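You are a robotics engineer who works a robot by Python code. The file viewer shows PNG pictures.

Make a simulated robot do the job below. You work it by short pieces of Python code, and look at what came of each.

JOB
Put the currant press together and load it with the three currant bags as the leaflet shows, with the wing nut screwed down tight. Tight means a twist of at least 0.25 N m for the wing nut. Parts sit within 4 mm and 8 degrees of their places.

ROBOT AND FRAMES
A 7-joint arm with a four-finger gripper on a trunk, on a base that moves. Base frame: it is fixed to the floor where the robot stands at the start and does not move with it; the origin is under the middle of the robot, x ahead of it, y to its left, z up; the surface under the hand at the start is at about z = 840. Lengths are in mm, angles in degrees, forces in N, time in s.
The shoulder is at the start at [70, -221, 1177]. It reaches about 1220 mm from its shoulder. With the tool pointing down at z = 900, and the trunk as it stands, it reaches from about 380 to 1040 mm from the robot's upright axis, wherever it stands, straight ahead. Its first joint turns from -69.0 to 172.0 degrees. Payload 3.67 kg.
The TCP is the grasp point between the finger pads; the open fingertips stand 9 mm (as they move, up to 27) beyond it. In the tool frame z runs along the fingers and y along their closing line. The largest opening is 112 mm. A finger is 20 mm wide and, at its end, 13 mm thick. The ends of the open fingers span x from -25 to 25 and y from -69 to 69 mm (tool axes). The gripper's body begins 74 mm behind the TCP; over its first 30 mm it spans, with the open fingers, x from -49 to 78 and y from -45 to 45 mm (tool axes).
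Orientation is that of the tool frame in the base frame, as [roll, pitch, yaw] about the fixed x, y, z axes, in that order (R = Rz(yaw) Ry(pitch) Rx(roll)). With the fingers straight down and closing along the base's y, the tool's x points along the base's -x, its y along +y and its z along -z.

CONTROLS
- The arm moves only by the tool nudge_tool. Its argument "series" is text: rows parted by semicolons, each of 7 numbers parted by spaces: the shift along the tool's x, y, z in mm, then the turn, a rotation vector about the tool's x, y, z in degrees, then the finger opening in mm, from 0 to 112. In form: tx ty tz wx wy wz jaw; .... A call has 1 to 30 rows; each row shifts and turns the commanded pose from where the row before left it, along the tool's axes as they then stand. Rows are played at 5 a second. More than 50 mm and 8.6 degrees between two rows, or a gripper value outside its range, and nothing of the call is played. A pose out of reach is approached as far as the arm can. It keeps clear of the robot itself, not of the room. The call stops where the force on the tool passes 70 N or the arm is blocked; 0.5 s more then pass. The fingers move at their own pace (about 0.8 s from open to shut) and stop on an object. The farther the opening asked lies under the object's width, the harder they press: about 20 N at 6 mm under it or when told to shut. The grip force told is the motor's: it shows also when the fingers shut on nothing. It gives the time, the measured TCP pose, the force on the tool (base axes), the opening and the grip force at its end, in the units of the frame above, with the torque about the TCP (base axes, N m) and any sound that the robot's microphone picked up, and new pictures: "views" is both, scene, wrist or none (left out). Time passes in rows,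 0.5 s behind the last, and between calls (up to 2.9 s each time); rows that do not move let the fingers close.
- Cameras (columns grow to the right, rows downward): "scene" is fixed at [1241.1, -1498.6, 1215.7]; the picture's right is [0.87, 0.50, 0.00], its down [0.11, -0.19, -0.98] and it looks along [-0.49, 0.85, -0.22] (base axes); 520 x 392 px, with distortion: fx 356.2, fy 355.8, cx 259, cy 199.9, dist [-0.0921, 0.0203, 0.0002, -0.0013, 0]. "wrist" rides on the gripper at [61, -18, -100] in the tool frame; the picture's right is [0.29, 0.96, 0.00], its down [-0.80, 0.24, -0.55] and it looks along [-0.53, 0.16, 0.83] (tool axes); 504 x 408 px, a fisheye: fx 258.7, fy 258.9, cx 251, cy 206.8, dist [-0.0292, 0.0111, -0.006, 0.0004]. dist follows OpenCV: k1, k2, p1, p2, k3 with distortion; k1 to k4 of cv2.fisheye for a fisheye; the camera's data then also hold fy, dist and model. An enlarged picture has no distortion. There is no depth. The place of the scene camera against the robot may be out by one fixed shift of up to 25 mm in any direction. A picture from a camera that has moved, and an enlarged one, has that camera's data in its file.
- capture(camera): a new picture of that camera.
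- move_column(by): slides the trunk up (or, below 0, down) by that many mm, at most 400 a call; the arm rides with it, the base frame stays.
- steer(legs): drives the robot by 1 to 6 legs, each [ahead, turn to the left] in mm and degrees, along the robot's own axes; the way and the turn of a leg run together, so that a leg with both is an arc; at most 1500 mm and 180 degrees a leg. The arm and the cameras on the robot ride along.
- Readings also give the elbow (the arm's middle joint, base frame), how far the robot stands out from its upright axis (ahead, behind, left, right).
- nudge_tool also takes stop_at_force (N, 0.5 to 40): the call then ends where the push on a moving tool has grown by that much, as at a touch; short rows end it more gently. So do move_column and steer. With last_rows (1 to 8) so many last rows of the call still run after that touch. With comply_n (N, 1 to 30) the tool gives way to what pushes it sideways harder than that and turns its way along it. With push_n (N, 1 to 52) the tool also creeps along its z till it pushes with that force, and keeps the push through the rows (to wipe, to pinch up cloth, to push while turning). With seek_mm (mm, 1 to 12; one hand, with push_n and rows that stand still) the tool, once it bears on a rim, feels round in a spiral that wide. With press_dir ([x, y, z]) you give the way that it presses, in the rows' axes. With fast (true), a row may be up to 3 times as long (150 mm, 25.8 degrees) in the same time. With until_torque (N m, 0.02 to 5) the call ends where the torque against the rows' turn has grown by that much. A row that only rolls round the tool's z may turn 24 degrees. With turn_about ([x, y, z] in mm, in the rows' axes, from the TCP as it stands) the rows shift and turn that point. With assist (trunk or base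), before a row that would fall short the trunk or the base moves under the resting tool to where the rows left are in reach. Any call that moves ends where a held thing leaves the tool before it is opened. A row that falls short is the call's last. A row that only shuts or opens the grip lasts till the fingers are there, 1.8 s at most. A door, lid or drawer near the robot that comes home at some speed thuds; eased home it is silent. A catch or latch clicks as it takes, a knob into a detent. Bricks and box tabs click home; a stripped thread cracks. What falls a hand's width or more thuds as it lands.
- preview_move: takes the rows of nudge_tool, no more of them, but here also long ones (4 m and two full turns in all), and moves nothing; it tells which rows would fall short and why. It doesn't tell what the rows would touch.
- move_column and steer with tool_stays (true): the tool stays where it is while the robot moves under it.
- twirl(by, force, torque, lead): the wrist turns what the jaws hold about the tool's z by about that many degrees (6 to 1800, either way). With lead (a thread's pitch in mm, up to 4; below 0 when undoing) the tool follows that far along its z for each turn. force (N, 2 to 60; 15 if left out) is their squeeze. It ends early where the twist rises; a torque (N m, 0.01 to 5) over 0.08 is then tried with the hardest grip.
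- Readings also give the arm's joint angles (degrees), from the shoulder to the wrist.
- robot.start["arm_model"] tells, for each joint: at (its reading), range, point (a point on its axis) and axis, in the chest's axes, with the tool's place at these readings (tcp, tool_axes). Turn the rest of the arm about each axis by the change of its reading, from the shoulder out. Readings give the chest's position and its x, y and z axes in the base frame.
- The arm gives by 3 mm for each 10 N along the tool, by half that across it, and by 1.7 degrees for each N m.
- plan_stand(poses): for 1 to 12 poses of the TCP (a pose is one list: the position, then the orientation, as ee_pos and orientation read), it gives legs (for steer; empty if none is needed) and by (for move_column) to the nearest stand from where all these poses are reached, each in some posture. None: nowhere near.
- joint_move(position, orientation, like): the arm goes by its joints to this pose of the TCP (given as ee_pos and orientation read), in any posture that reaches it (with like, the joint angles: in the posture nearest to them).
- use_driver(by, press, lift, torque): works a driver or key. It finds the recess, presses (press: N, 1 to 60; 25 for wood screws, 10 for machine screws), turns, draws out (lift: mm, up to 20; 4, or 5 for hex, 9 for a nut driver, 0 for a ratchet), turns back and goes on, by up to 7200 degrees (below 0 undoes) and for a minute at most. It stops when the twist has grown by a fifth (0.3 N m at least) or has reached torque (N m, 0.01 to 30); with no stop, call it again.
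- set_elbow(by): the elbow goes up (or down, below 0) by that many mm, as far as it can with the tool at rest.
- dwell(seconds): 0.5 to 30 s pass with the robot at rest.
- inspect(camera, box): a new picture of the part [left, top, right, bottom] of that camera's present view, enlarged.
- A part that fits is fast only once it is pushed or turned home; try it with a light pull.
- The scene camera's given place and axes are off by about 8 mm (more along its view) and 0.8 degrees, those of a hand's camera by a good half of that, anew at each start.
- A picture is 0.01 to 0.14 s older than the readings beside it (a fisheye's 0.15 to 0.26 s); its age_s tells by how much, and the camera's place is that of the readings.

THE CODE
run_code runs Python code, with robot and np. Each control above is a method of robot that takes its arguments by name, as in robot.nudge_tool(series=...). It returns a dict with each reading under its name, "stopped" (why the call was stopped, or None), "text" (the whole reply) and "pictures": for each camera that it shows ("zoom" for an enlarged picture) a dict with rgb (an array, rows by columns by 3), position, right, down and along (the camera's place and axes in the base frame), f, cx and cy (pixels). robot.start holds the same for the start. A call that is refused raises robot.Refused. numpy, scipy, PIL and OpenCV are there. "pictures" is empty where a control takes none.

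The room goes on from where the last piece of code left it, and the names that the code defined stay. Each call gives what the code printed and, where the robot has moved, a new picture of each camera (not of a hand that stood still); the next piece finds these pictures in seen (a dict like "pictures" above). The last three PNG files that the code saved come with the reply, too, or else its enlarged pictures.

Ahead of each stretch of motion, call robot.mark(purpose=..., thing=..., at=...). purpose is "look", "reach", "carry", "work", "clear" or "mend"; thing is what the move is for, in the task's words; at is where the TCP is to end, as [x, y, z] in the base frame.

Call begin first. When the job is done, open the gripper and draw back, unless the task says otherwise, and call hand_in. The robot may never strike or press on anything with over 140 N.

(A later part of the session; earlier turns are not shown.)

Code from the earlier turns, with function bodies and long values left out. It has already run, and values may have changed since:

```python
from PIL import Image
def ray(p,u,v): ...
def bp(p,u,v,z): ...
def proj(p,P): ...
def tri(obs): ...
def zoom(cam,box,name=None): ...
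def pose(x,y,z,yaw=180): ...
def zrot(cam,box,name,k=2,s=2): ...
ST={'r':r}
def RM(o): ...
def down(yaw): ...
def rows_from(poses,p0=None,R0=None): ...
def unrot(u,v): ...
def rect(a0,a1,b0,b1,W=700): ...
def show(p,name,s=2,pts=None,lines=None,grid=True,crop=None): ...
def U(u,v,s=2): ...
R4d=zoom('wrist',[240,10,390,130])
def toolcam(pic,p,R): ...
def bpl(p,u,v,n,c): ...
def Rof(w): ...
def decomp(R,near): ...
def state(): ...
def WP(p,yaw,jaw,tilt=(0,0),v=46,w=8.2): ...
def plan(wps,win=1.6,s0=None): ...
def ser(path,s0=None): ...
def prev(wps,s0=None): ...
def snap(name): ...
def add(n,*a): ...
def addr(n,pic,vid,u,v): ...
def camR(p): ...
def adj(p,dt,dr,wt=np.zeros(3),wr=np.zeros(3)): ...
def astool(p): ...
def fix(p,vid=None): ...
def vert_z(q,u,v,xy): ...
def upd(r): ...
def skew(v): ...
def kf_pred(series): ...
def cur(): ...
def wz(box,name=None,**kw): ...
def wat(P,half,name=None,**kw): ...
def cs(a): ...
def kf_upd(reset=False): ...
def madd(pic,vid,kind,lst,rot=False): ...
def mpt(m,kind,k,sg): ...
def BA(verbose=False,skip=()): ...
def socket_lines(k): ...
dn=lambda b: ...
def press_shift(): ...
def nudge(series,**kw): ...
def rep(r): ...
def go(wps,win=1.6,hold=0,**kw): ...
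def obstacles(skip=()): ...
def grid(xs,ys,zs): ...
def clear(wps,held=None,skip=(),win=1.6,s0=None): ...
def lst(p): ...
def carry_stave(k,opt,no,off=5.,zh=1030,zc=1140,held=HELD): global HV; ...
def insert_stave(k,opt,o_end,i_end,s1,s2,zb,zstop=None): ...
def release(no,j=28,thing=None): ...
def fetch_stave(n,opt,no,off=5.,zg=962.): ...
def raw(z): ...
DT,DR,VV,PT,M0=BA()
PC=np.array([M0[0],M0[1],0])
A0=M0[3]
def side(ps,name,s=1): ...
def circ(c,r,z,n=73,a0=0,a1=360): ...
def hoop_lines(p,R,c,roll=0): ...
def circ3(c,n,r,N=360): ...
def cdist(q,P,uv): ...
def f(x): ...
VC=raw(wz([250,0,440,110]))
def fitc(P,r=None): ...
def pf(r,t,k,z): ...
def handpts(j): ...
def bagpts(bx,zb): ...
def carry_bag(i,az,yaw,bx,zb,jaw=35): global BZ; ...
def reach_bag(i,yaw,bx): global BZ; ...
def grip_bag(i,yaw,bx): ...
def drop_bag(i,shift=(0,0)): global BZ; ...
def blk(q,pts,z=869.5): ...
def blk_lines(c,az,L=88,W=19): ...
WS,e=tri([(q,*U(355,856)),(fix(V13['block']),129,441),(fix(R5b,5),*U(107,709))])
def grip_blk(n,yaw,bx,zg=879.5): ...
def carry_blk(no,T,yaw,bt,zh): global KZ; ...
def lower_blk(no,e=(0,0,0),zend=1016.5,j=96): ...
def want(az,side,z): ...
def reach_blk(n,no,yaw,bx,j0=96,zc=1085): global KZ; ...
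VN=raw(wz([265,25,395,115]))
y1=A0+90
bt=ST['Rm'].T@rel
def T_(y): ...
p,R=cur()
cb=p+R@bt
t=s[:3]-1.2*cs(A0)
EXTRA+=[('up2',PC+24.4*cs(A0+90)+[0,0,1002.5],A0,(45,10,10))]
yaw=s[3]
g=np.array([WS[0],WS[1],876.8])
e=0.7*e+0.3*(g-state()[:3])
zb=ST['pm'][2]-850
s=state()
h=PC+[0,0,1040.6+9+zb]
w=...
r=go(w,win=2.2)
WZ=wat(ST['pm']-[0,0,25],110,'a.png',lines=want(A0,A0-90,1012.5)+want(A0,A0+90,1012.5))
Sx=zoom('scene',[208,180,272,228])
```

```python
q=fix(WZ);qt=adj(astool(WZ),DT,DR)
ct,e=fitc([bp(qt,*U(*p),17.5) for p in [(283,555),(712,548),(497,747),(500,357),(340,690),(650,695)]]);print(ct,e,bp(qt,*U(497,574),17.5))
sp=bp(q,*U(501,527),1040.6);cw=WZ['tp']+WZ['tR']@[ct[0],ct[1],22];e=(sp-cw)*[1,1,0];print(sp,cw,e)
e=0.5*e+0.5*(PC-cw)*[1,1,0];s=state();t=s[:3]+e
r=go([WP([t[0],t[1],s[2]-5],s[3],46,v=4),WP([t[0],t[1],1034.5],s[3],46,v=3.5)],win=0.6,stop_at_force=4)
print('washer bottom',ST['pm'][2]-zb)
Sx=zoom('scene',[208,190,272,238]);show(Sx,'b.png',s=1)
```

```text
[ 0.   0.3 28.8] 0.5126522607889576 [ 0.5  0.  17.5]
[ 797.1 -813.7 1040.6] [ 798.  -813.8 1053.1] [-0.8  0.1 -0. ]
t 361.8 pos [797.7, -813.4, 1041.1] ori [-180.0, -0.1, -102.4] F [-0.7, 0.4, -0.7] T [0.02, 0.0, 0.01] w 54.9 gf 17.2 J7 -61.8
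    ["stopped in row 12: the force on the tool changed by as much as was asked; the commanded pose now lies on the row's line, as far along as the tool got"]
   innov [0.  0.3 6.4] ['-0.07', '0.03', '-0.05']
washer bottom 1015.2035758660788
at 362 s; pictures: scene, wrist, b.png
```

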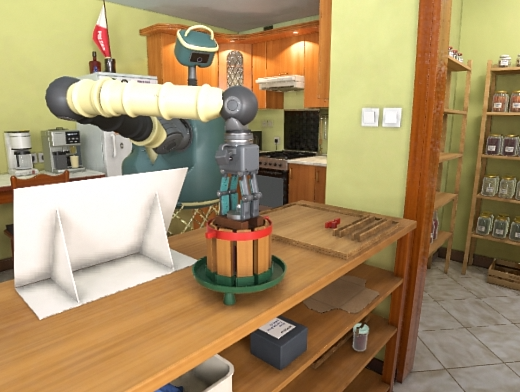

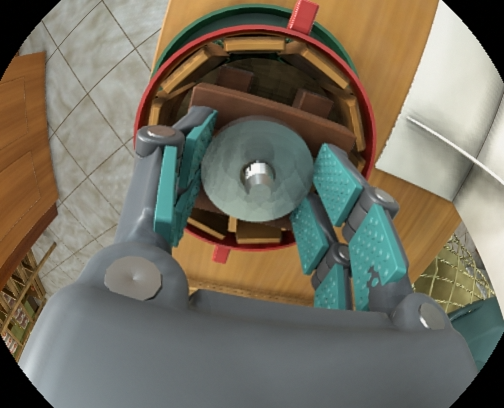

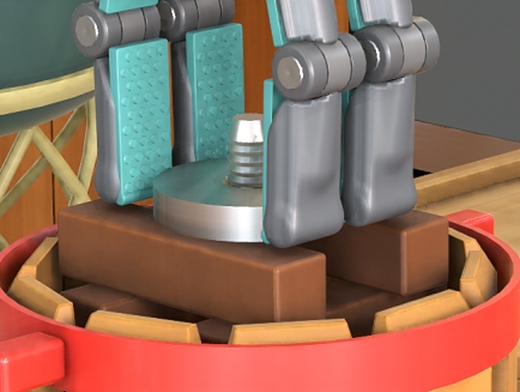

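```python
release(0,j=64,thing='washer')
q=fix(VN);NT,e=tri([(q,*U(428,609)),(fix(R4d,4),*U(165,581)),(fix(VC),910-504,313)]);print(NT,e)
w1,w2=bp(q,*U(98,432),NT[2]+2),bp(q,*U(768,722),NT[2]+2);d=w2-w1;NA=np.degrees(np.arctan2(d[1],d[0]));print(w1,w2,NA,np.linalg.norm(d),[np.linalg.norm(bp(q,*U(*p),NT[2])-NT) for p in [(425,474),(430,742),(370,610),(490,610)]])
EXTRA+=[('washer',PC+[0,0,1018],0,(25,25,5))]
s=state();yaw=NA+180;g=np.array([NT[0],NT[1],915.])
w=[WP([s[0],s[1],1095],s[3],64,v=28),WP([s[0]+10,s[1]+150,1085],s[3],56),WP([g[0],g[1]-35,965],yaw,44),WP(g,yaw,44,v=30)]
assert clear(w,skip=('washer','up1','up2'))>3
robot.mark(purpose='reach',thing='wing nut',at=lst([g[0],g[1],880]))
r=go(w)
NZ=wat(NT,85,'a.png',lines=[circ(NT,15,NT[2]),[w1,w2]])
Sx=zoom('scene',[208,190,272,238]);show(Sx,'b.png');SW0=Sx
```

```text
t 362.3 pos [797.5, -813.5, 1041.3] ori [-180.0, 0.0, -102.4] F [0.0, 0.0, -0.5] T [0.0, 0.0, -0.02] w 64.1 gf 0.1 J7 -61.9
    ['mean force: [0.27, 0.19, -0.41]']
   innov [-0.2  0.   0.3] ['0.02', '0.02', '-0.05']
[ 849.4 -265.8  869.8] [0.5647597865745537, 0.5938493583984615, 0.036765520956665944]
[ 836.5 -308.2  871.8] [ 858.2 -222.2  871.8] 75.79533134844951 88.70168743481646 [np.float64(14.976088016152843), np.float64(14.890139240762577), np.float64(7.86745318818794), np.float64(7.257670591983876)]
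   rows 17 clear {'k1': np.float64(23.6), 'k4': np.float64(23.6), 'k6': np.float64(23.6), 'k9': np.float64(23.6), 'spindle': np.float64(23.6)}
t 366.7 pos [849.2, -266.6, 915.2] ori [180.0, 0.1, -104.3] F [-0.7, 0.1, 0.6] T [0.01, -0.01, -0.02] w 43.7 gf 0.0 J7 -13.6
   innov [-0.9 -0.6 -0.2] ['0.08', '0.04', '-0.08']
at 367 s; pictures: scene, wrist, a.png, b.png
```

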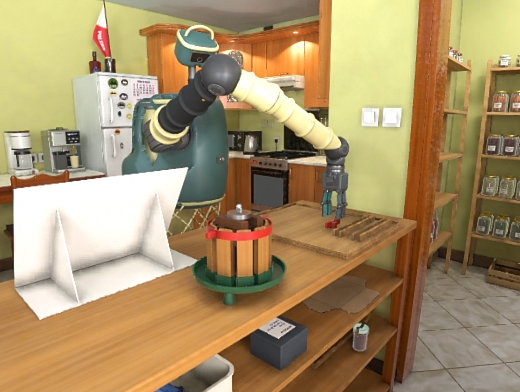

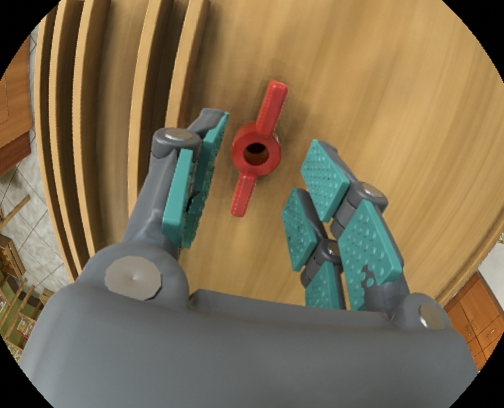

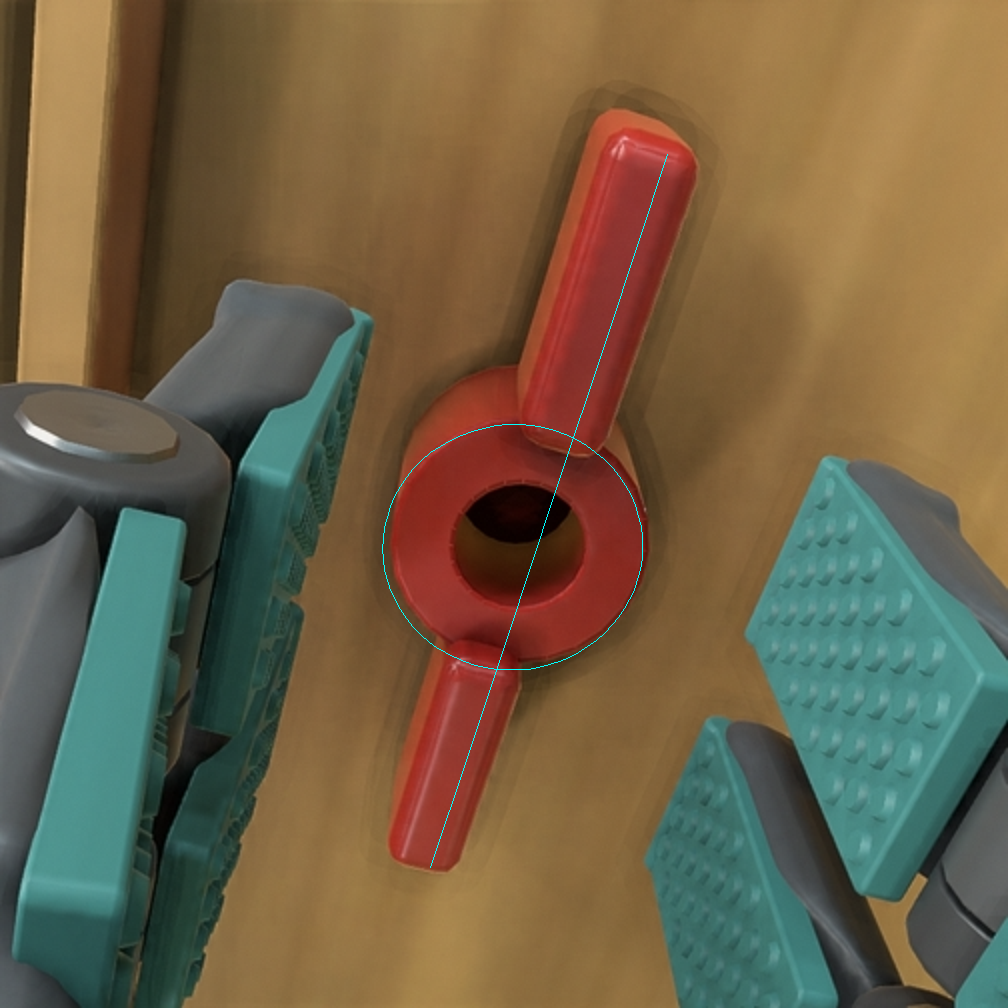

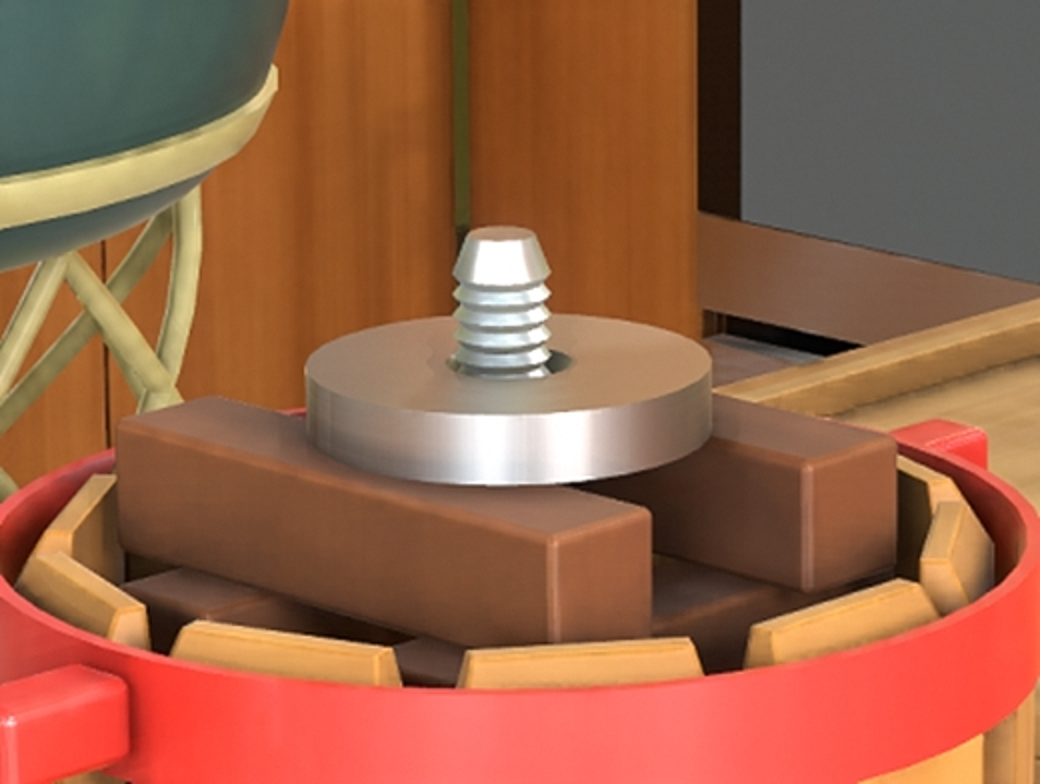

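```python
q=fix(NZ);c=bp(q,*U(518,543),NT[2]);w1,w2=bp(q,*U(655,150),873),bp(q,*U(424,867),873);d=w2-w1;NA=np.degrees(np.arctan2(d[1],d[0]));print(c,NA,(w1+w2)/2)
yaw=NA+180;g=np.array([c[0],c[1],879.])
r=go([WP([g[0],g[1],895],yaw,42,v=14),WP(g,yaw,40,v=12)],win=1.0)
e=g-ST['pm'];e=0.7*e+0.3*(g-state()[:3]);print(e);assert np.linalg.norm(e)<4
s=state();r=go([WP(s[:3]+e,s[3],31,v=4),WP(s[:3]+e,s[3],0)],win=0.5,hold=2);assert 24<r['grip_width']<32
zb=ST['pm'][2]-848;print('zb',zb);s=state();h=PC+[0,0,1040.6+7+zb];y1=356.
robot.mark(purpose='carry',thing='wing nut',at=lst([PC[0],PC[1],1034+zb]))
w=[WP(s[:3]+[0,0,35],s[3],0,v=18),WP([s[0]-8,s[1]-100,1020],s[3]+25,0),WP([PC[0]+10,PC[1]+110,h[2]+18],y1-14,0),WP([PC[0],PC[1],h[2]+10],y1,0,v=32),WP(h,y1,0,v=10)]
assert clear(w,held=grid(np.linspace(-45,45,11),[-10,0,10],[zb]),win=2.2)>5
r=go(w,win=2.2);assert r['grip_width']>24;print([l for l in r['text'].split('\n') if 'allow' in l])
NZ2=wat(ST['pm']-[0,0,20],100,'a.png',lines=[circ(PC,28.7,1023)])
Sx=zoom('scene',[208,180,272,228]);show(Sx,'b.png')
```

```text
[ 848.9 -267.2  869.8] 76.11347933794683 [ 848.5 -265.9  873. ]
t 367.9 pos [848.7, -267.1, 877.3] ori [179.9, 0.1, -104.0] F [0.4, 0.0, -0.2] T [0.02, -0.03, -0.02] w 40.2 gf 0.1 J7 -13.1
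   innov [-0.5 -0.2 -1.8] ['0.12', '0.16', '-0.09']
[0.4 0.2 1.5]
t 369.2 pos [850.1, -266.2, 880.9] ori [-179.8, -0.3, -103.8] F [0.7, -0.6, 0.1] T [-0.05, 0.02, -0.09] w 26.1 gf 19.7 J7 -12.9
    ['mean force: [0.02, -0.17, 0.43]']
   innov [0.6 1.1 1. ] ['-0.38', '-0.13', '0.03']
zb 32.66214029242701
   rows 20 clear {'spindle': np.float64(7.1), 'washer': np.float64(24.6)}
t 374.4 pos [799.6, -815.5, 1080.6] ori [-179.9, -0.2, -4.2] F [0.7, 0.7, -2.2] T [-0.02, 0.0, 0.0] w 26.1 gf 19.7 J7 -159.6
   innov [ 1.2 -1.7  0.2] ['0.05', '-0.17', '-0.19']
["joints allow a turn about the tool's z of: [330.0, -10.0]"]
at 374 s; pictures: scene, wrist, a.png, b.png
```

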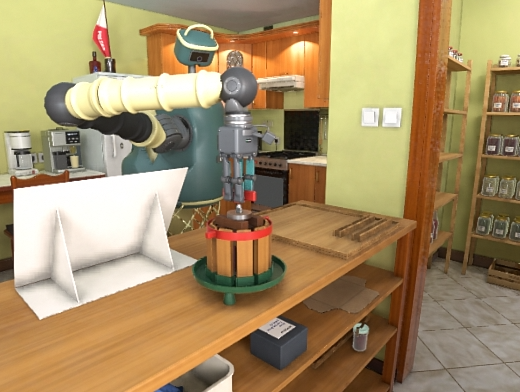

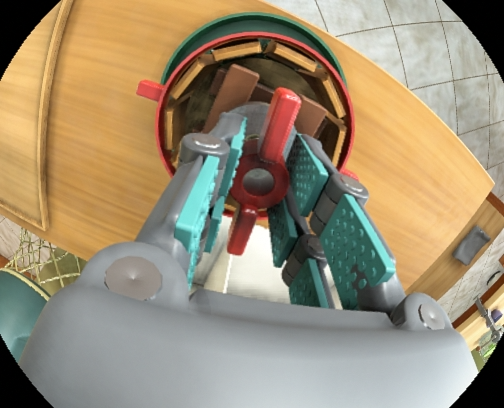

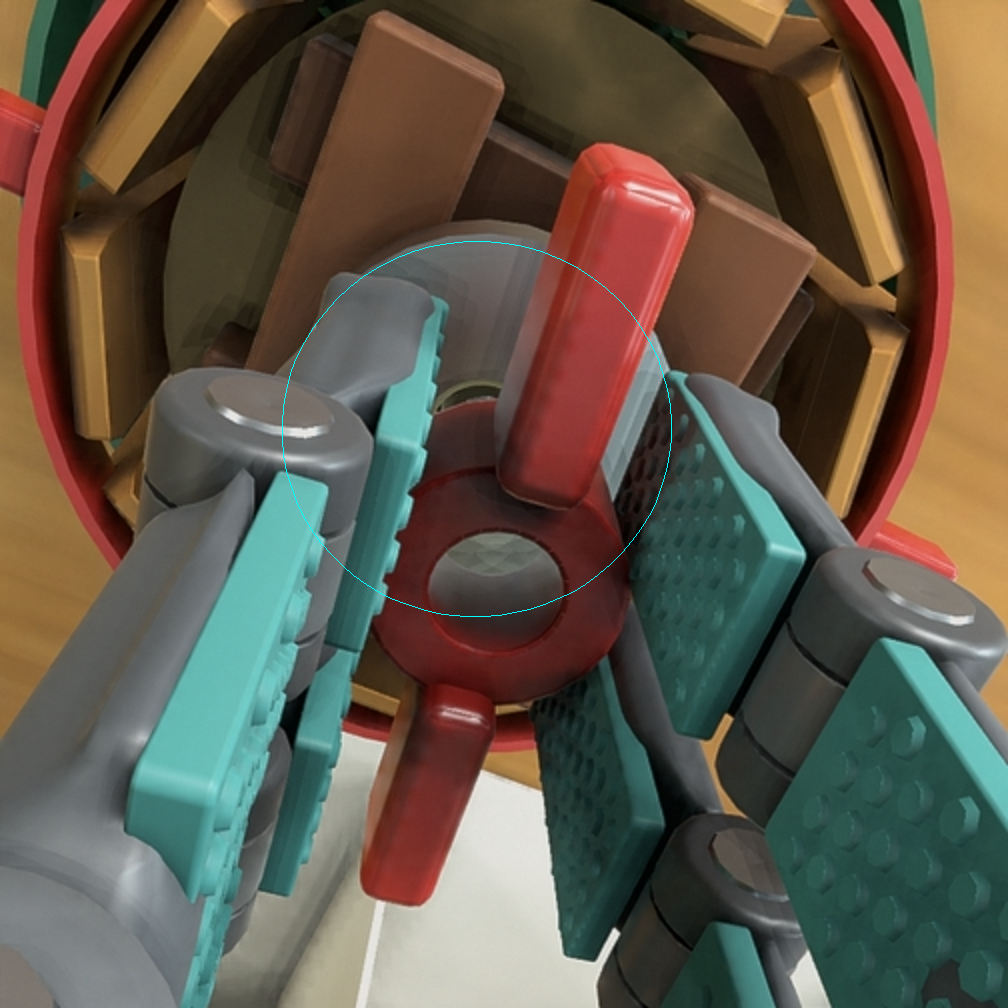

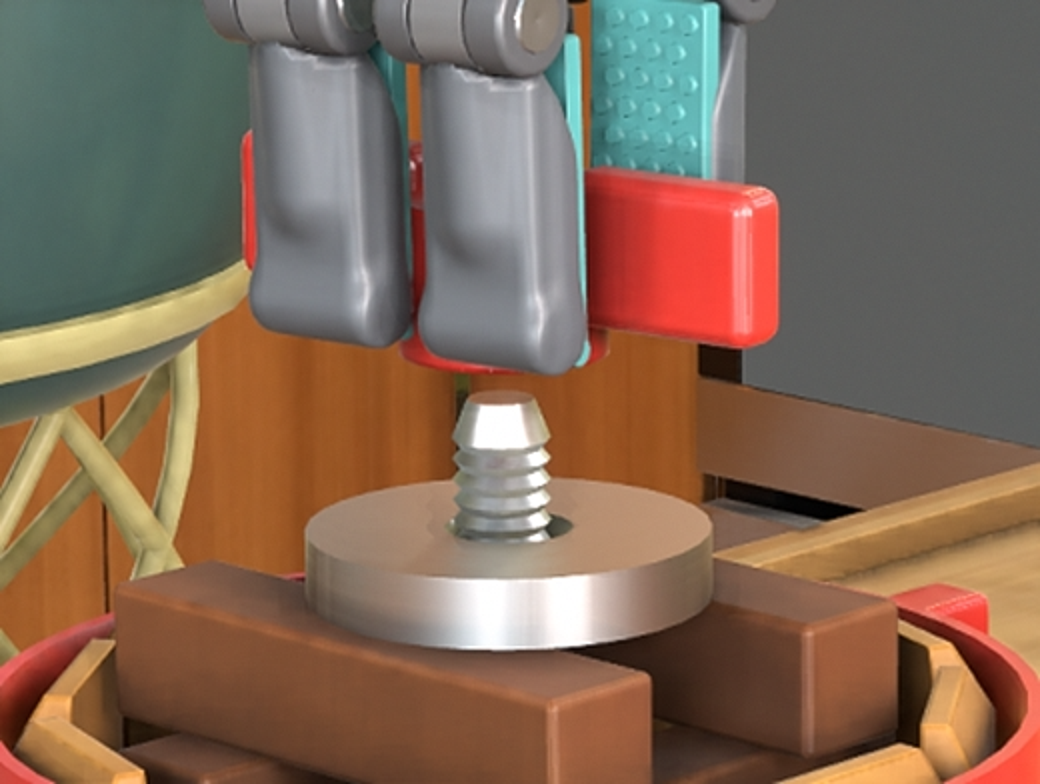

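```python
import inspect as _i
print(state(), ST['yaw'], ST['jaw'], ST['pm'])
print(PC, zb)
z=zoom('scene',[208,170,272,238]); show(z,'a.png',s=2)
```

```text
[ 798.5 -814.5 1080.4  356.     0.    -0.     0. ] 356.0 0.0 [ 798.8 -814.9 1080.4]
[ 797.6 -813.2    0. ] 32.66214029242701
at 374 s; pictures: a.png
```

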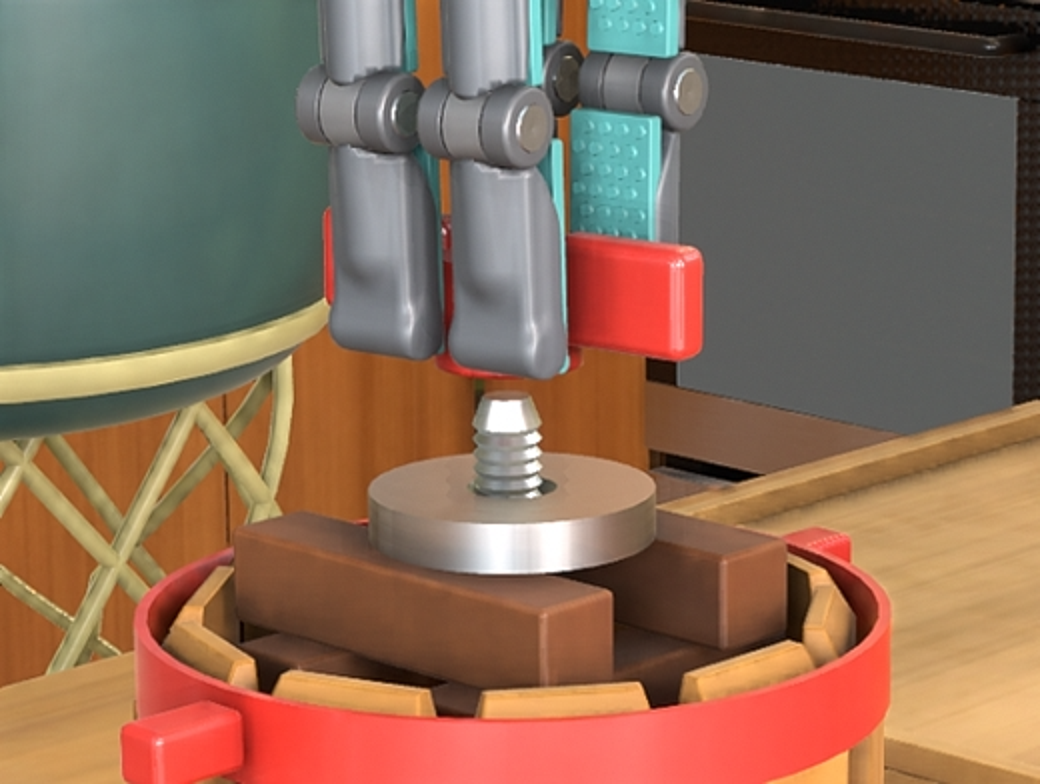

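```python
robot.mark(purpose='carry',thing='wing nut',at=[797.6,-813.2,1066])
r=go([WP([797.7,-813.3,1075],356,0,v=4),WP([797.7,-813.3,1062],356,0,v=2)],win=1.0,stop_at_force=4)
print(r['stopped']); print(state())
z=zoom('scene',[208,180,272,238]); show(z,'a.png',s=2)
```

```text
t 376.6 pos [796.6, -812.8, 1066.3] ori [179.9, -0.3, -4.2] F [-0.8, -3.2, 0.0] T [-0.03, 0.0, 0.01] w 26.1 gf 19.9 J7 -159.3
    ["stopped in row 8: the force on the tool changed by as much as was asked; the commanded pose now lies on the row's line, as far along as the tool got"]
   innov [-0.7 -0.   2.6] ['-0.19', '-0.27', '-0.23']
stopped in row 8: the force on the tool changed by as much as was asked; the commanded pose now lies on the row's line, as far along as the tool got
[ 797.3 -813.3 1065.6  356.    -0.    -0.     0. ]
at 377 s; pictures: scene, wrist, a.png
```

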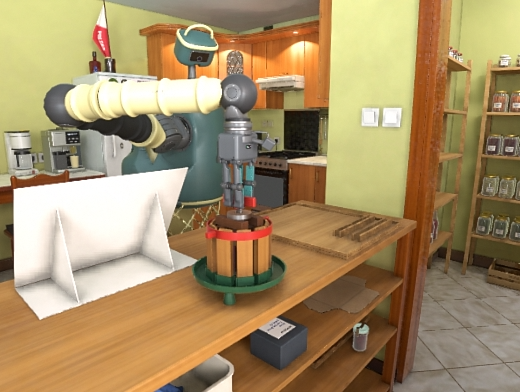

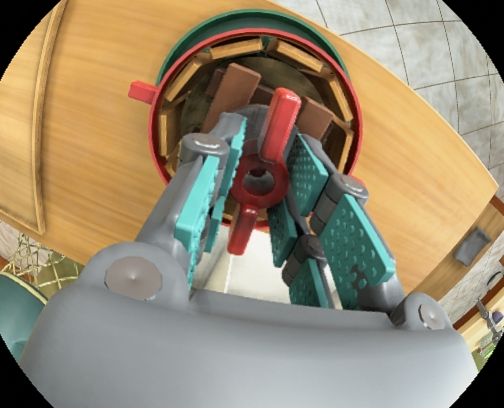

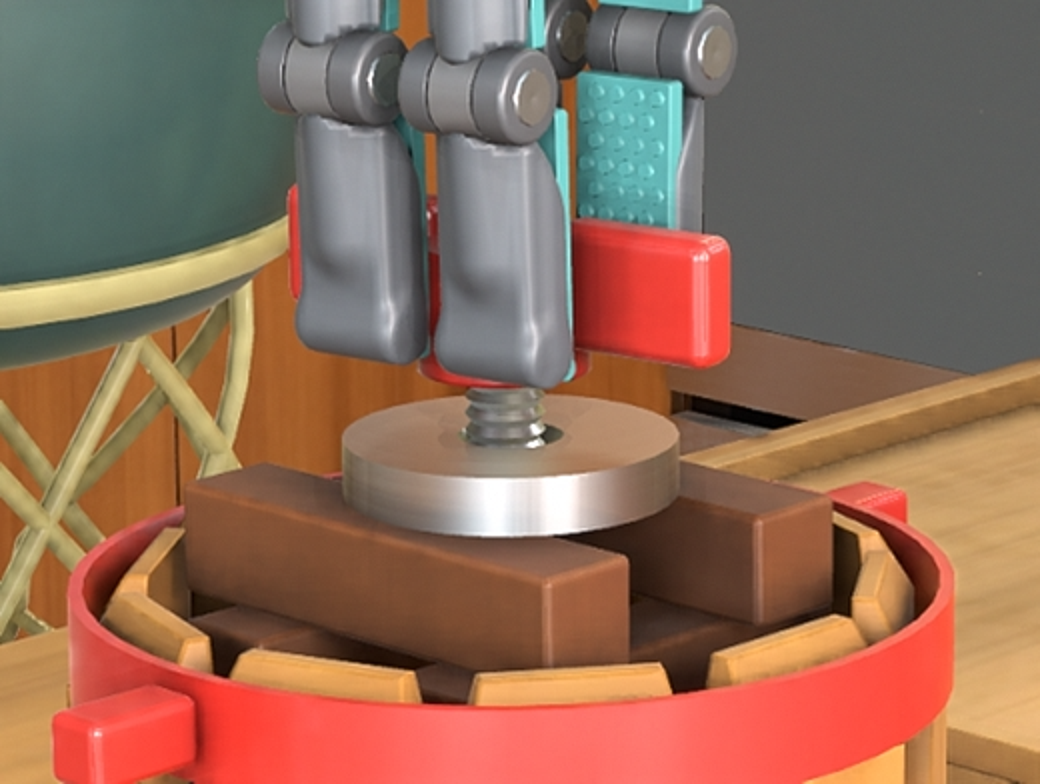

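```python
Z0=zoom('scene',[208,190,272,238])
robot.mark(purpose='work',thing='wing nut',at=[797.4,-813.6,1062.5])
p,R=cur()
d=R.T@np.array([0,-0.4,0])
rows=['%.2f %.2f 0 0 0 8 0'%(d[0],d[1])]+['0 0 0 0 0 %g 0'%a for a in [16]+[24]*12+[14]]
r=nudge(';'.join(rows),push_n=4,until_torque=0.2)
print(r['text'])
ST['yaw']=30
print(state())
z=zoom('scene',[208,180,272,238]); show(z,'a.png',s=2)
```

```text
t 381.6 pos [796.8, -814.1, 1062.8] ori [179.6, -0.1, 29.7] F [1.2, -4.8, -0.3] T [-0.08, 0.03, 0.01] w 26.1 gf 19.4 J7 162.7
   innov [-0.6 -0.3 -2.8] ['-0.30', '-0.28', '-0.28']
time_s: 381.6
ee_pos: [796.8, -814.1, 1062.8]
orientation: [179.6, -0.1, 29.7]
wrist_force: [1.2, -4.8, -0.3]
torque: [-0.08, 0.03, 0.01]
grip_width: 26.1
grip_force: 19.4
joint angles: [151.2, 62.2, 18.6, 93.6, -66.5, -76.3, 162.7]
elbow: [330.5, -877.0, 1384.7]
joints allow a turn about the tool's z of: [10.0, -330.0]
trunk travel left (down, up): [-627.0, 213.0]
robot x, y, heading: [106.6, -199.5, -0.2]
stands out: [757.0, 280.0, 300.0, 767.0]
chest position: [105.7, -203.2, 1179.0]
chest axes: [[1.0, 0.0017, -0.0003], [-0.0017, 1.0, 0.0026], [0.0003, -0.0026, 1.0]]
[ 796.7 -814.  1062.8   29.7   -0.3   -0.3    0. ]
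at 382 s; pictures: scene, wrist, a.png
```

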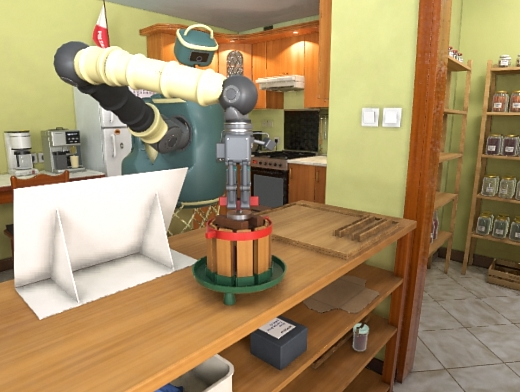

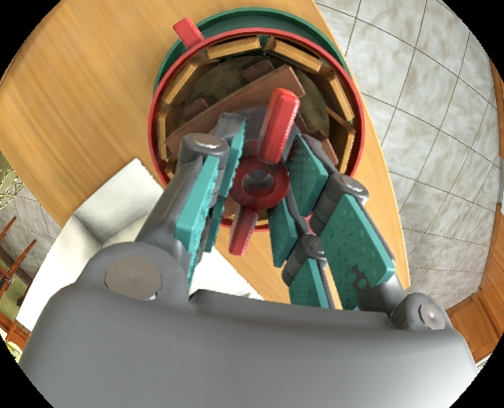

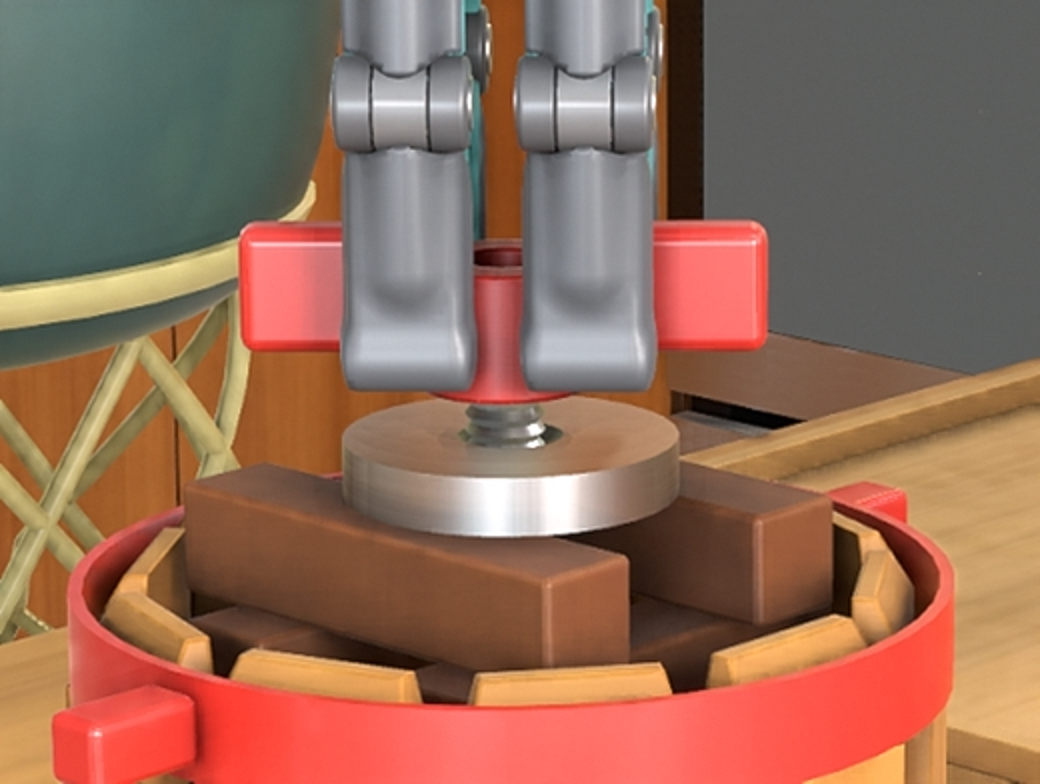

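```python
am=robot.start['arm_model']
js=am['joints'] if 'joints' in am else am
print([ (j['range']) for j in js] if isinstance(js,list) else am)
for a in (-330,-335,-340,-345,-350,8,12,16,20):
    n=int(np.ceil(abs(a)/24))
    rr=robot.preview_move(series=';'.join(['0 0 0 0 0 %.3f 100'%(a/n)]*n))
    print(a, rr['text'][:300].replace('\n',' | '))
Z1=zoom('scene',[208,190,272,238])
side([Z0,Z1],'a.png')
```

```text
{'at': [163.06, 1.92, 12.94, 110.0, -6.84, -54.04, 15.89], 'range': [[-66.0, 170.0], [-23.0, 147.0], [-147.0, 147.0], [2.0, 144.0], [-164.0, 164.0], [-115.0, 115.0], [-172.0, 172.0]], 'point': [[69.8, -135.9, 0.1], [69.8, -221.2, 0.1], [115.2, -226.4, 149.3], [255.3, -230.3, 487.2], [396.6, -194.6, 426.4], [650.8, -122.3, 234.8], [650.8, -122.3, 179.8]], 'axis': [[0.0, -1.0, 0.0003], [0.9567, -0.0001, -0.2912], [0.291, -0.0332, 0.9561], [-0.2047, 0.9741, 0.0961], [0.7786, 0.2215, -0.5871], [0.2739, -0.9618, 0.0003], [0.0002, -0.0003, -1.0]], 'slides': [False, False, False, False, False, False, False], 'tcp': [650.8, -122.3, 13.3], 'tool_axes': [[-1.0, 0.0, -0.0002], [0.0, 1.0, -0.0003], [0.0002, -0.0003, -1.0]]}
-330 every row is in reach
-335 every row is in reach
-340 every row is in reach
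-345 would fall short: row 15 (row 15: joint 7 at its end (1 is at the shoulder); short by 0.0 mm and 6.0 degrees; another posture of the arm reaches the last pose; with assist the robot looks for a place from which the rows are in reach)
-350 would fall short: row 15 (row 15: joint 7 at its end (1 is at the shoulder); short by 0.0 mm and 11.0 degrees; another posture of the arm reaches the last pose; with assist the robot looks for a place from which the rows are in reach)
8 every row is in reach
12 every row is in reach
16 every row is in reach
20 every row is in reach
at 382 s; pictures: scene, wrist, a.png
```

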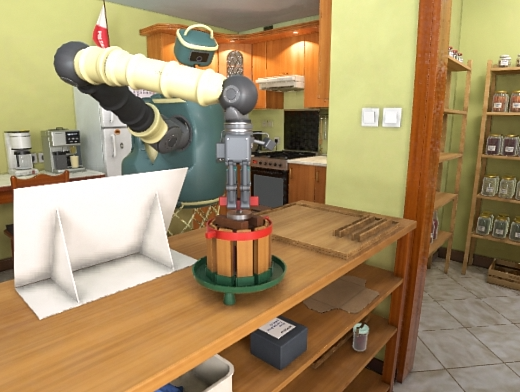

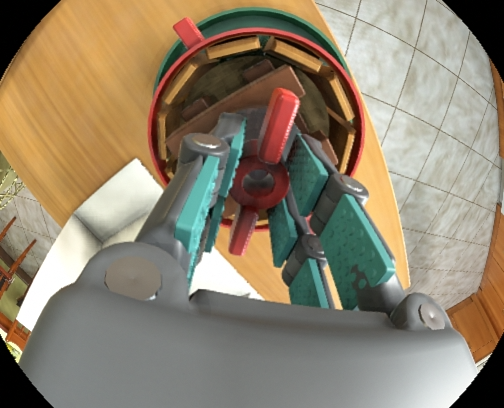

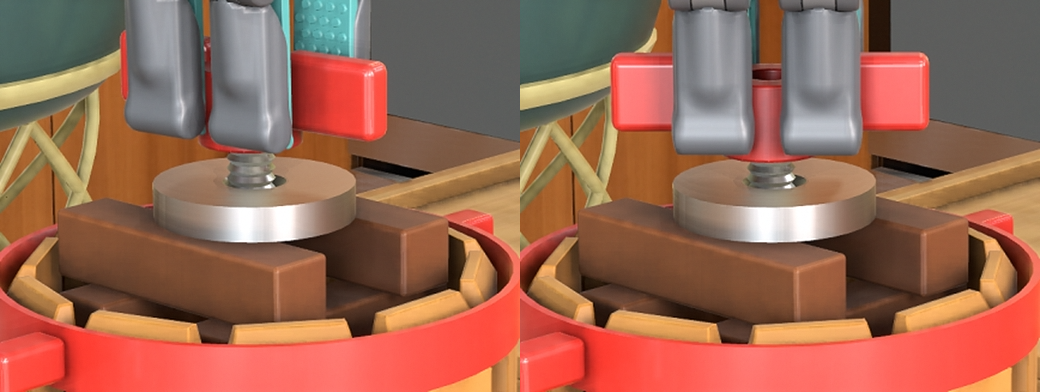

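```python
def rollback(B,dbase,jend=50):
    p,R=cur(); d=R.T@np.array([dbase[0],dbase[1],0.]); dz=-dbase[2]
    rows=['%.2f %.2f 0 0 0 -1 104'%(d[0],d[1]),'0 0 %.2f 0 0 -4 104'%(dz/2),'0 0 %.2f 0 0 -8 104'%(dz/2),'0 0 0 0 0 -13 104','0 0 0 0 0 -20 104']
    rest=B-46-24; n=int(np.ceil(rest/24-1e-9))
    rows+=['0 0 0 0 0 %.3f 104'%(-rest/n)]*n
    rows+=['0 0 0 0 0 -16 96','0 0 0 0 0 -8 %g'%jend]
    return ';'.join(rows)
s=rollback(334,(0.2,-0.5,-3),jend=56)
print(robot.preview_move(series=s)['text'])
robot.mark(purpose='reach',thing='wing nut',at=[797.0,-814.0,1059.8])
r=nudge(s); ST['yaw']=364; ST['jaw']=56
print(r['joint angles'],state())
z=zoom('scene',[208,180,272,238]); show(z,'a.png',s=2)
```

```text
every row is in reach
t 387.3 pos [797.3, -811.9, 1059.6] ori [-180.0, 0.0, 4.0] F [-0.1, 0.0, 0.4] T [-0.01, 0.0, 0.01] w 56.0 gf 0.0 J7 -168.3
   innov [ 0.1  2.4 -0.5] ['0.24', '0.33', '0.27']
[136.6, 71.6, 42.7, 93.3, -76.9, -87.2, -168.3] [ 796.9 -813.3 1059.5  363.8   -0.2   -0.1   56. ]
at 387 s; pictures: scene, wrist, a.png
```

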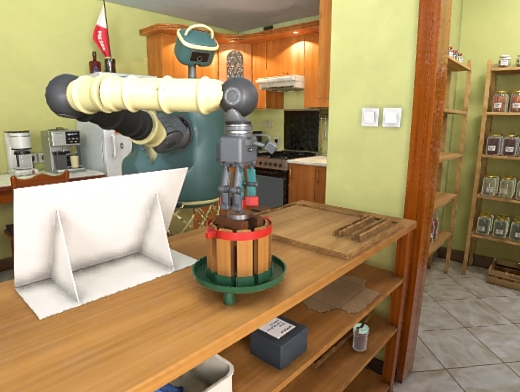

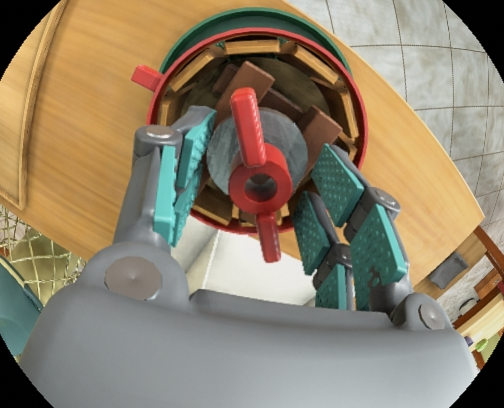

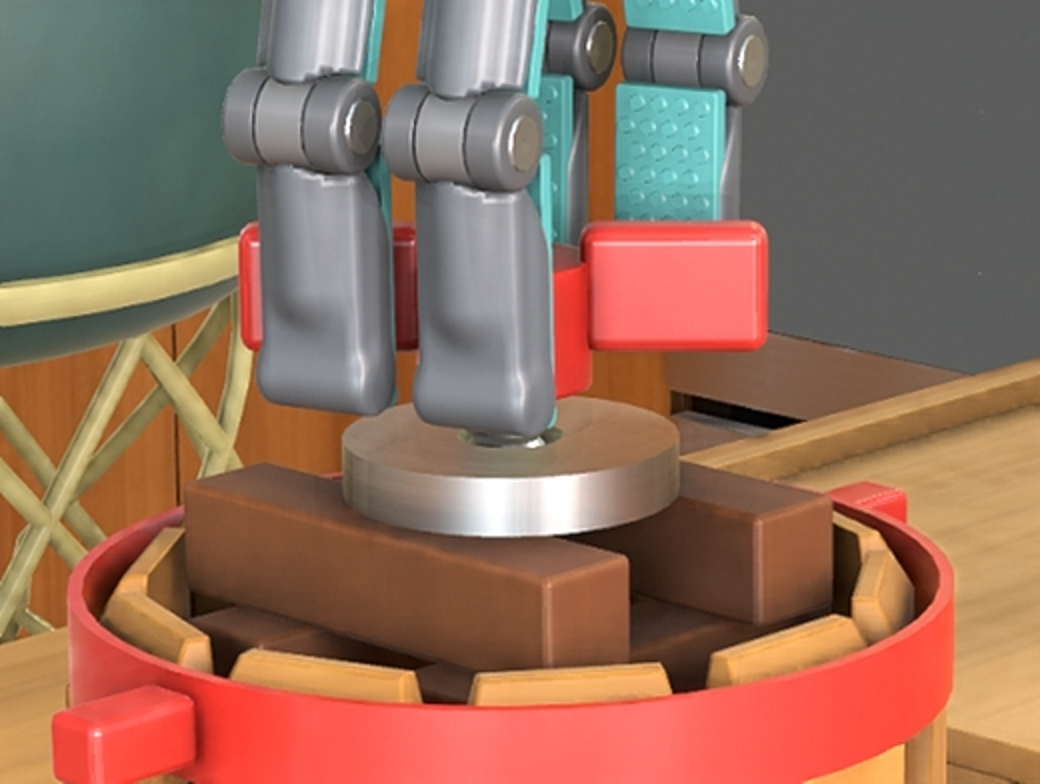

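```python
def stroke(A,j=31):
    rest=A-(4+10+17+14); n=int(np.ceil(rest/24-1e-9))
    return ';'.join('0 0 0 0 0 %.3f %g'%(a,j) for a in [4,10,17]+[rest/n]*n+[14])
s=stroke(340); print(robot.preview_move(series=s)['text'])
robot.mark(purpose='work',thing='wing nut',at=[797.0,-813.5,1059.6])
r=nudge(s,until_torque=0.2); ST['yaw']=24; ST['jaw']=31
print(r['joint angles'],state())
z=zoom('scene',[208,180,272,238]); show(z,'a.png',s=2)
```

```text
every row is in reach
t 391.2 pos [798.8, -813.1, 1059.2] ori [-179.9, -0.2, 24.0] F [0.7, -0.9, -0.3] T [0.0, -0.01, 0.01] w 31.2 gf 0.4 J7 168.5
   innov [ 1.6 -0.6 -0.1] ['0.37', '-0.07', '0.15']
[149.9, 63.3, 20.5, 93.3, -67.2, -77.1, 168.5] [ 797.5 -813.5 1059.5   23.8   -0.    -0.1   31. ]
at 391 s; pictures: scene, wrist, a.png
```

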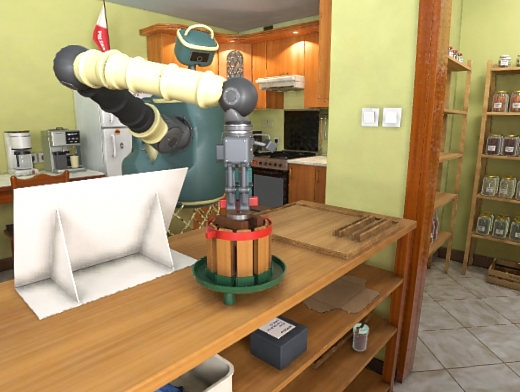

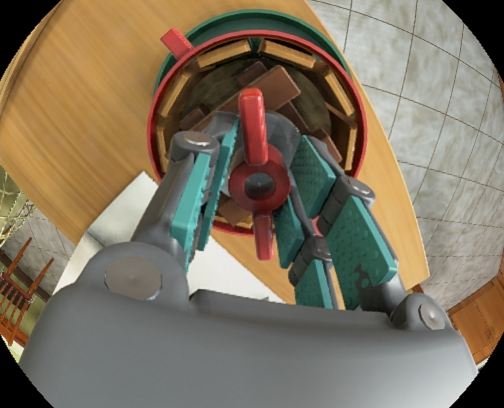

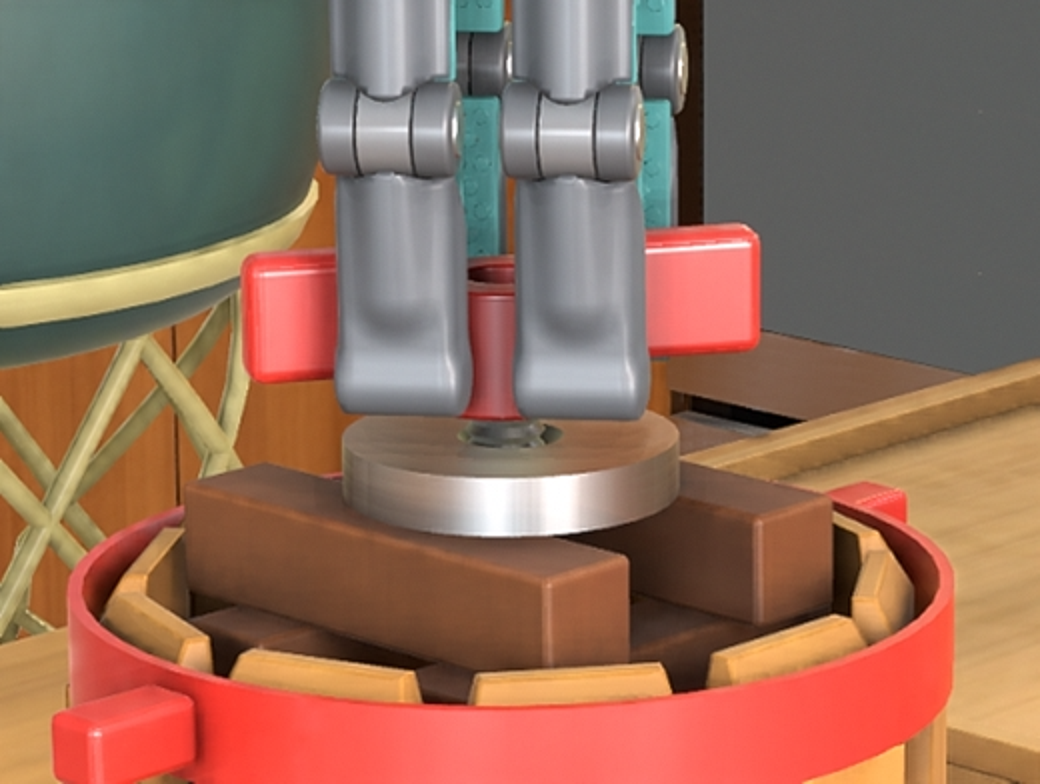

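```python
s=rollback(340,(0,0,-2),jend=50)
print(robot.preview_move(series=s)['text'])
robot.mark(purpose='reach',thing='wing nut',at=[797.4,-813.4,1057.5])
r=nudge(s); ST['yaw']=364; ST['jaw']=50
W1=r['pictures']['wrist']
if not r['stopped'] and abs(r['torque'][2])<0.1 and abs(r['grip_width']-50)<2:
    s=stroke(340)
    robot.mark(purpose='work',thing='wing nut',at=[797.4,-813.4,1057.5])
    r=nudge(s,until_torque=0.2); ST['yaw']=24; ST['jaw']=31
print(r['joint angles'],state())
z=zoom('scene',[208,180,272,238]); show(z,'a.png',s=2)
```

```text
every row is in reach
t 395.5 pos [798.5, -812.2, 1057.2] ori [-179.9, 0.1, 4.0] F [-0.2, 0.4, 0.6] T [-0.02, 0.0, 0.0] w 49.4 gf 0.0 J7 -168.3
   innov [0.6 0.9 0. ] ['0.07', '0.25', '0.16']
t 399.3 pos [798.8, -812.8, 1057.2] ori [-179.8, -0.1, 23.8] F [0.4, -1.6, -0.7] T [-0.03, -0.04, 0.01] w 31.1 gf 0.8 J7 168.6
   innov [ 0.6  0.1 -0.3] ['0.23', '0.00', '-0.09']
[149.7, 63.5, 20.6, 93.3, -67.3, -77.0, 168.6] [ 797.9 -813.2 1057.5   23.8    0.1   -0.1   31. ]
at 399 s; pictures: scene, wrist, a.png
```

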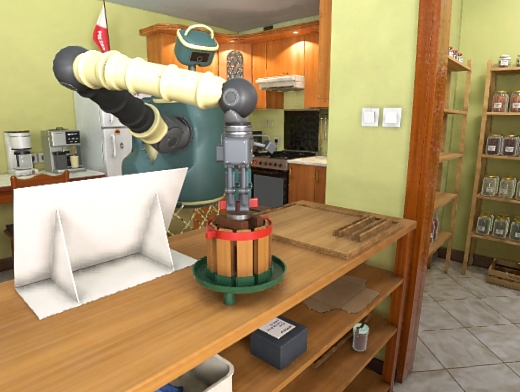

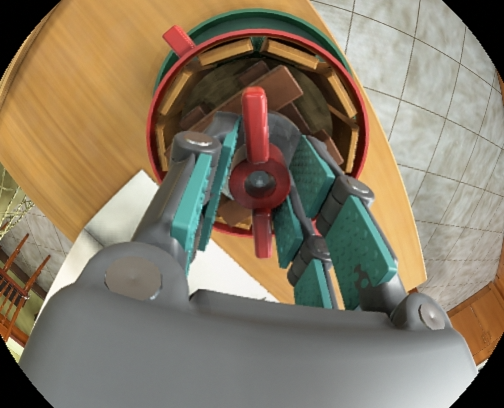

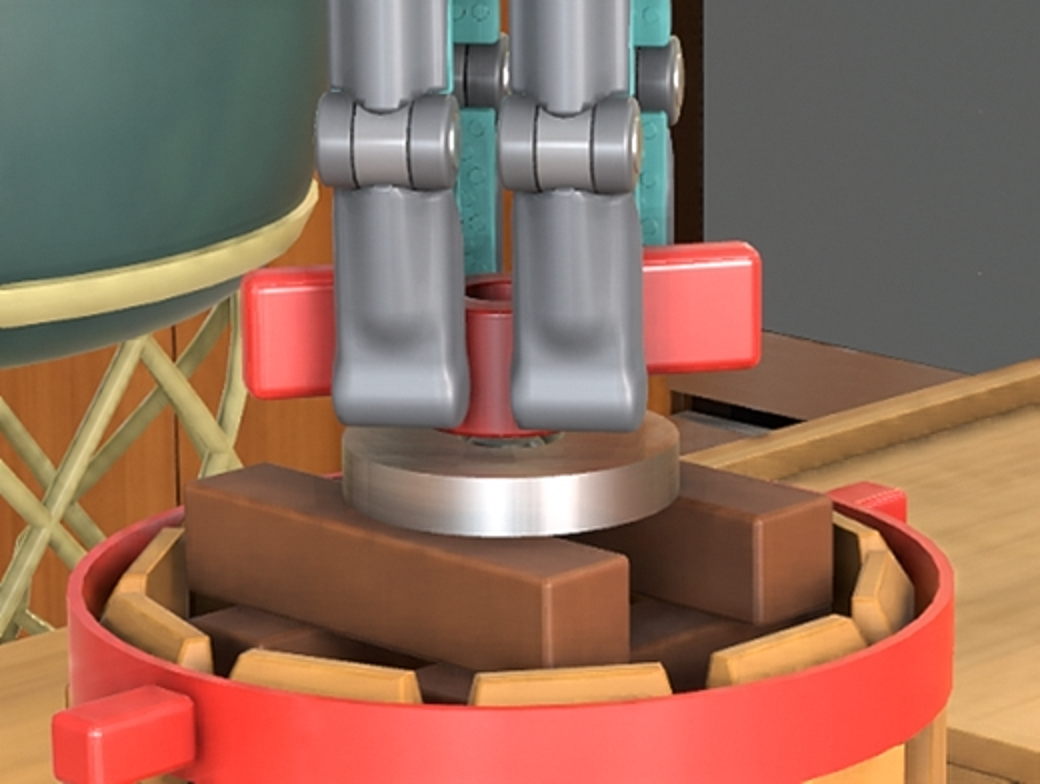

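```python
s=rollback(340,(-0.2,-0.2,-1),jend=50)
robot.mark(purpose='reach',thing='wing nut',at=[797.6,-813.3,1056.5])
r=nudge(s); ST['yaw']=364; ST['jaw']=50
if not r['stopped'] and abs(r['torque'][2])<0.1 and abs(r['grip_width']-50)<2:
    A=[4,10,17]+[24]*8+[18,12,9]+[6]*13
    print(sum(A),len(A))
    s=';'.join('0 0 0 0 0 %g 31'%a for a in A)
    robot.mark(purpose='work',thing='wing nut',at=[797.6,-813.3,1056.5])
    r=nudge(s,until_torque=0.2); ST['yaw']=r['orientation'][2]; ST['jaw']=31
print(r['text']);print(state())
z=zoom('scene',[208,180,272,238]); show(z,'a.png',s=2)
```

```text
t 403.5 pos [797.4, -811.2, 1056.8] ori [179.9, 0.1, 4.2] F [0.6, -0.7, 0.0] T [0.0, -0.02, -0.01] w 49.5 gf 0.0 J7 -168.4
   innov [-0.2  1.7  0.4] ['-0.16', '0.08', '0.33']
340 27
t 409.4 pos [798.9, -812.7, 1056.4] ori [-180.0, -0.1, 24.1] F [0.3, -0.2, 0.7] T [0.01, 0.03, -0.02] w 30.6 gf 0.1 J7 168.6
   innov [ 0.7  0.2 -0.2] ['-0.02', '-0.11', '0.22']
time_s: 409.4
ee_pos: [798.9, -812.7, 1056.4]
orientation: [-180.0, -0.1, 24.1]
wrist_force: [0.3, -0.2, 0.7]
torque: [0.01, 0.03, -0.02]
grip_width: 30.6
grip_force: 0.1
joint angles: [149.3, 64.0, 21.5, 93.4, -68.1, -77.5, 168.6]
elbow: [329.2, -883.7, 1370.0]
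joints allow a turn about the tool's z of: [90.0, -340.0]
trunk travel left (down, up): [-627.0, 213.0]
robot x, y, heading: [106.6, -199.5, -0.2]
stands out: [763.0, 280.0, 300.0, 771.0]
chest position: [107.8, -202.5, 1179.6]
chest axes: [[1.0, 0.0015, -0.0002], [-0.0015, 1.0, 0.0011], [0.0002, -0.0011, 1.0]]
[ 797.8 -812.9 1056.5   23.9    0.    -0.1   31. ]
at 409 s; pictures: scene, wrist, a.png
```

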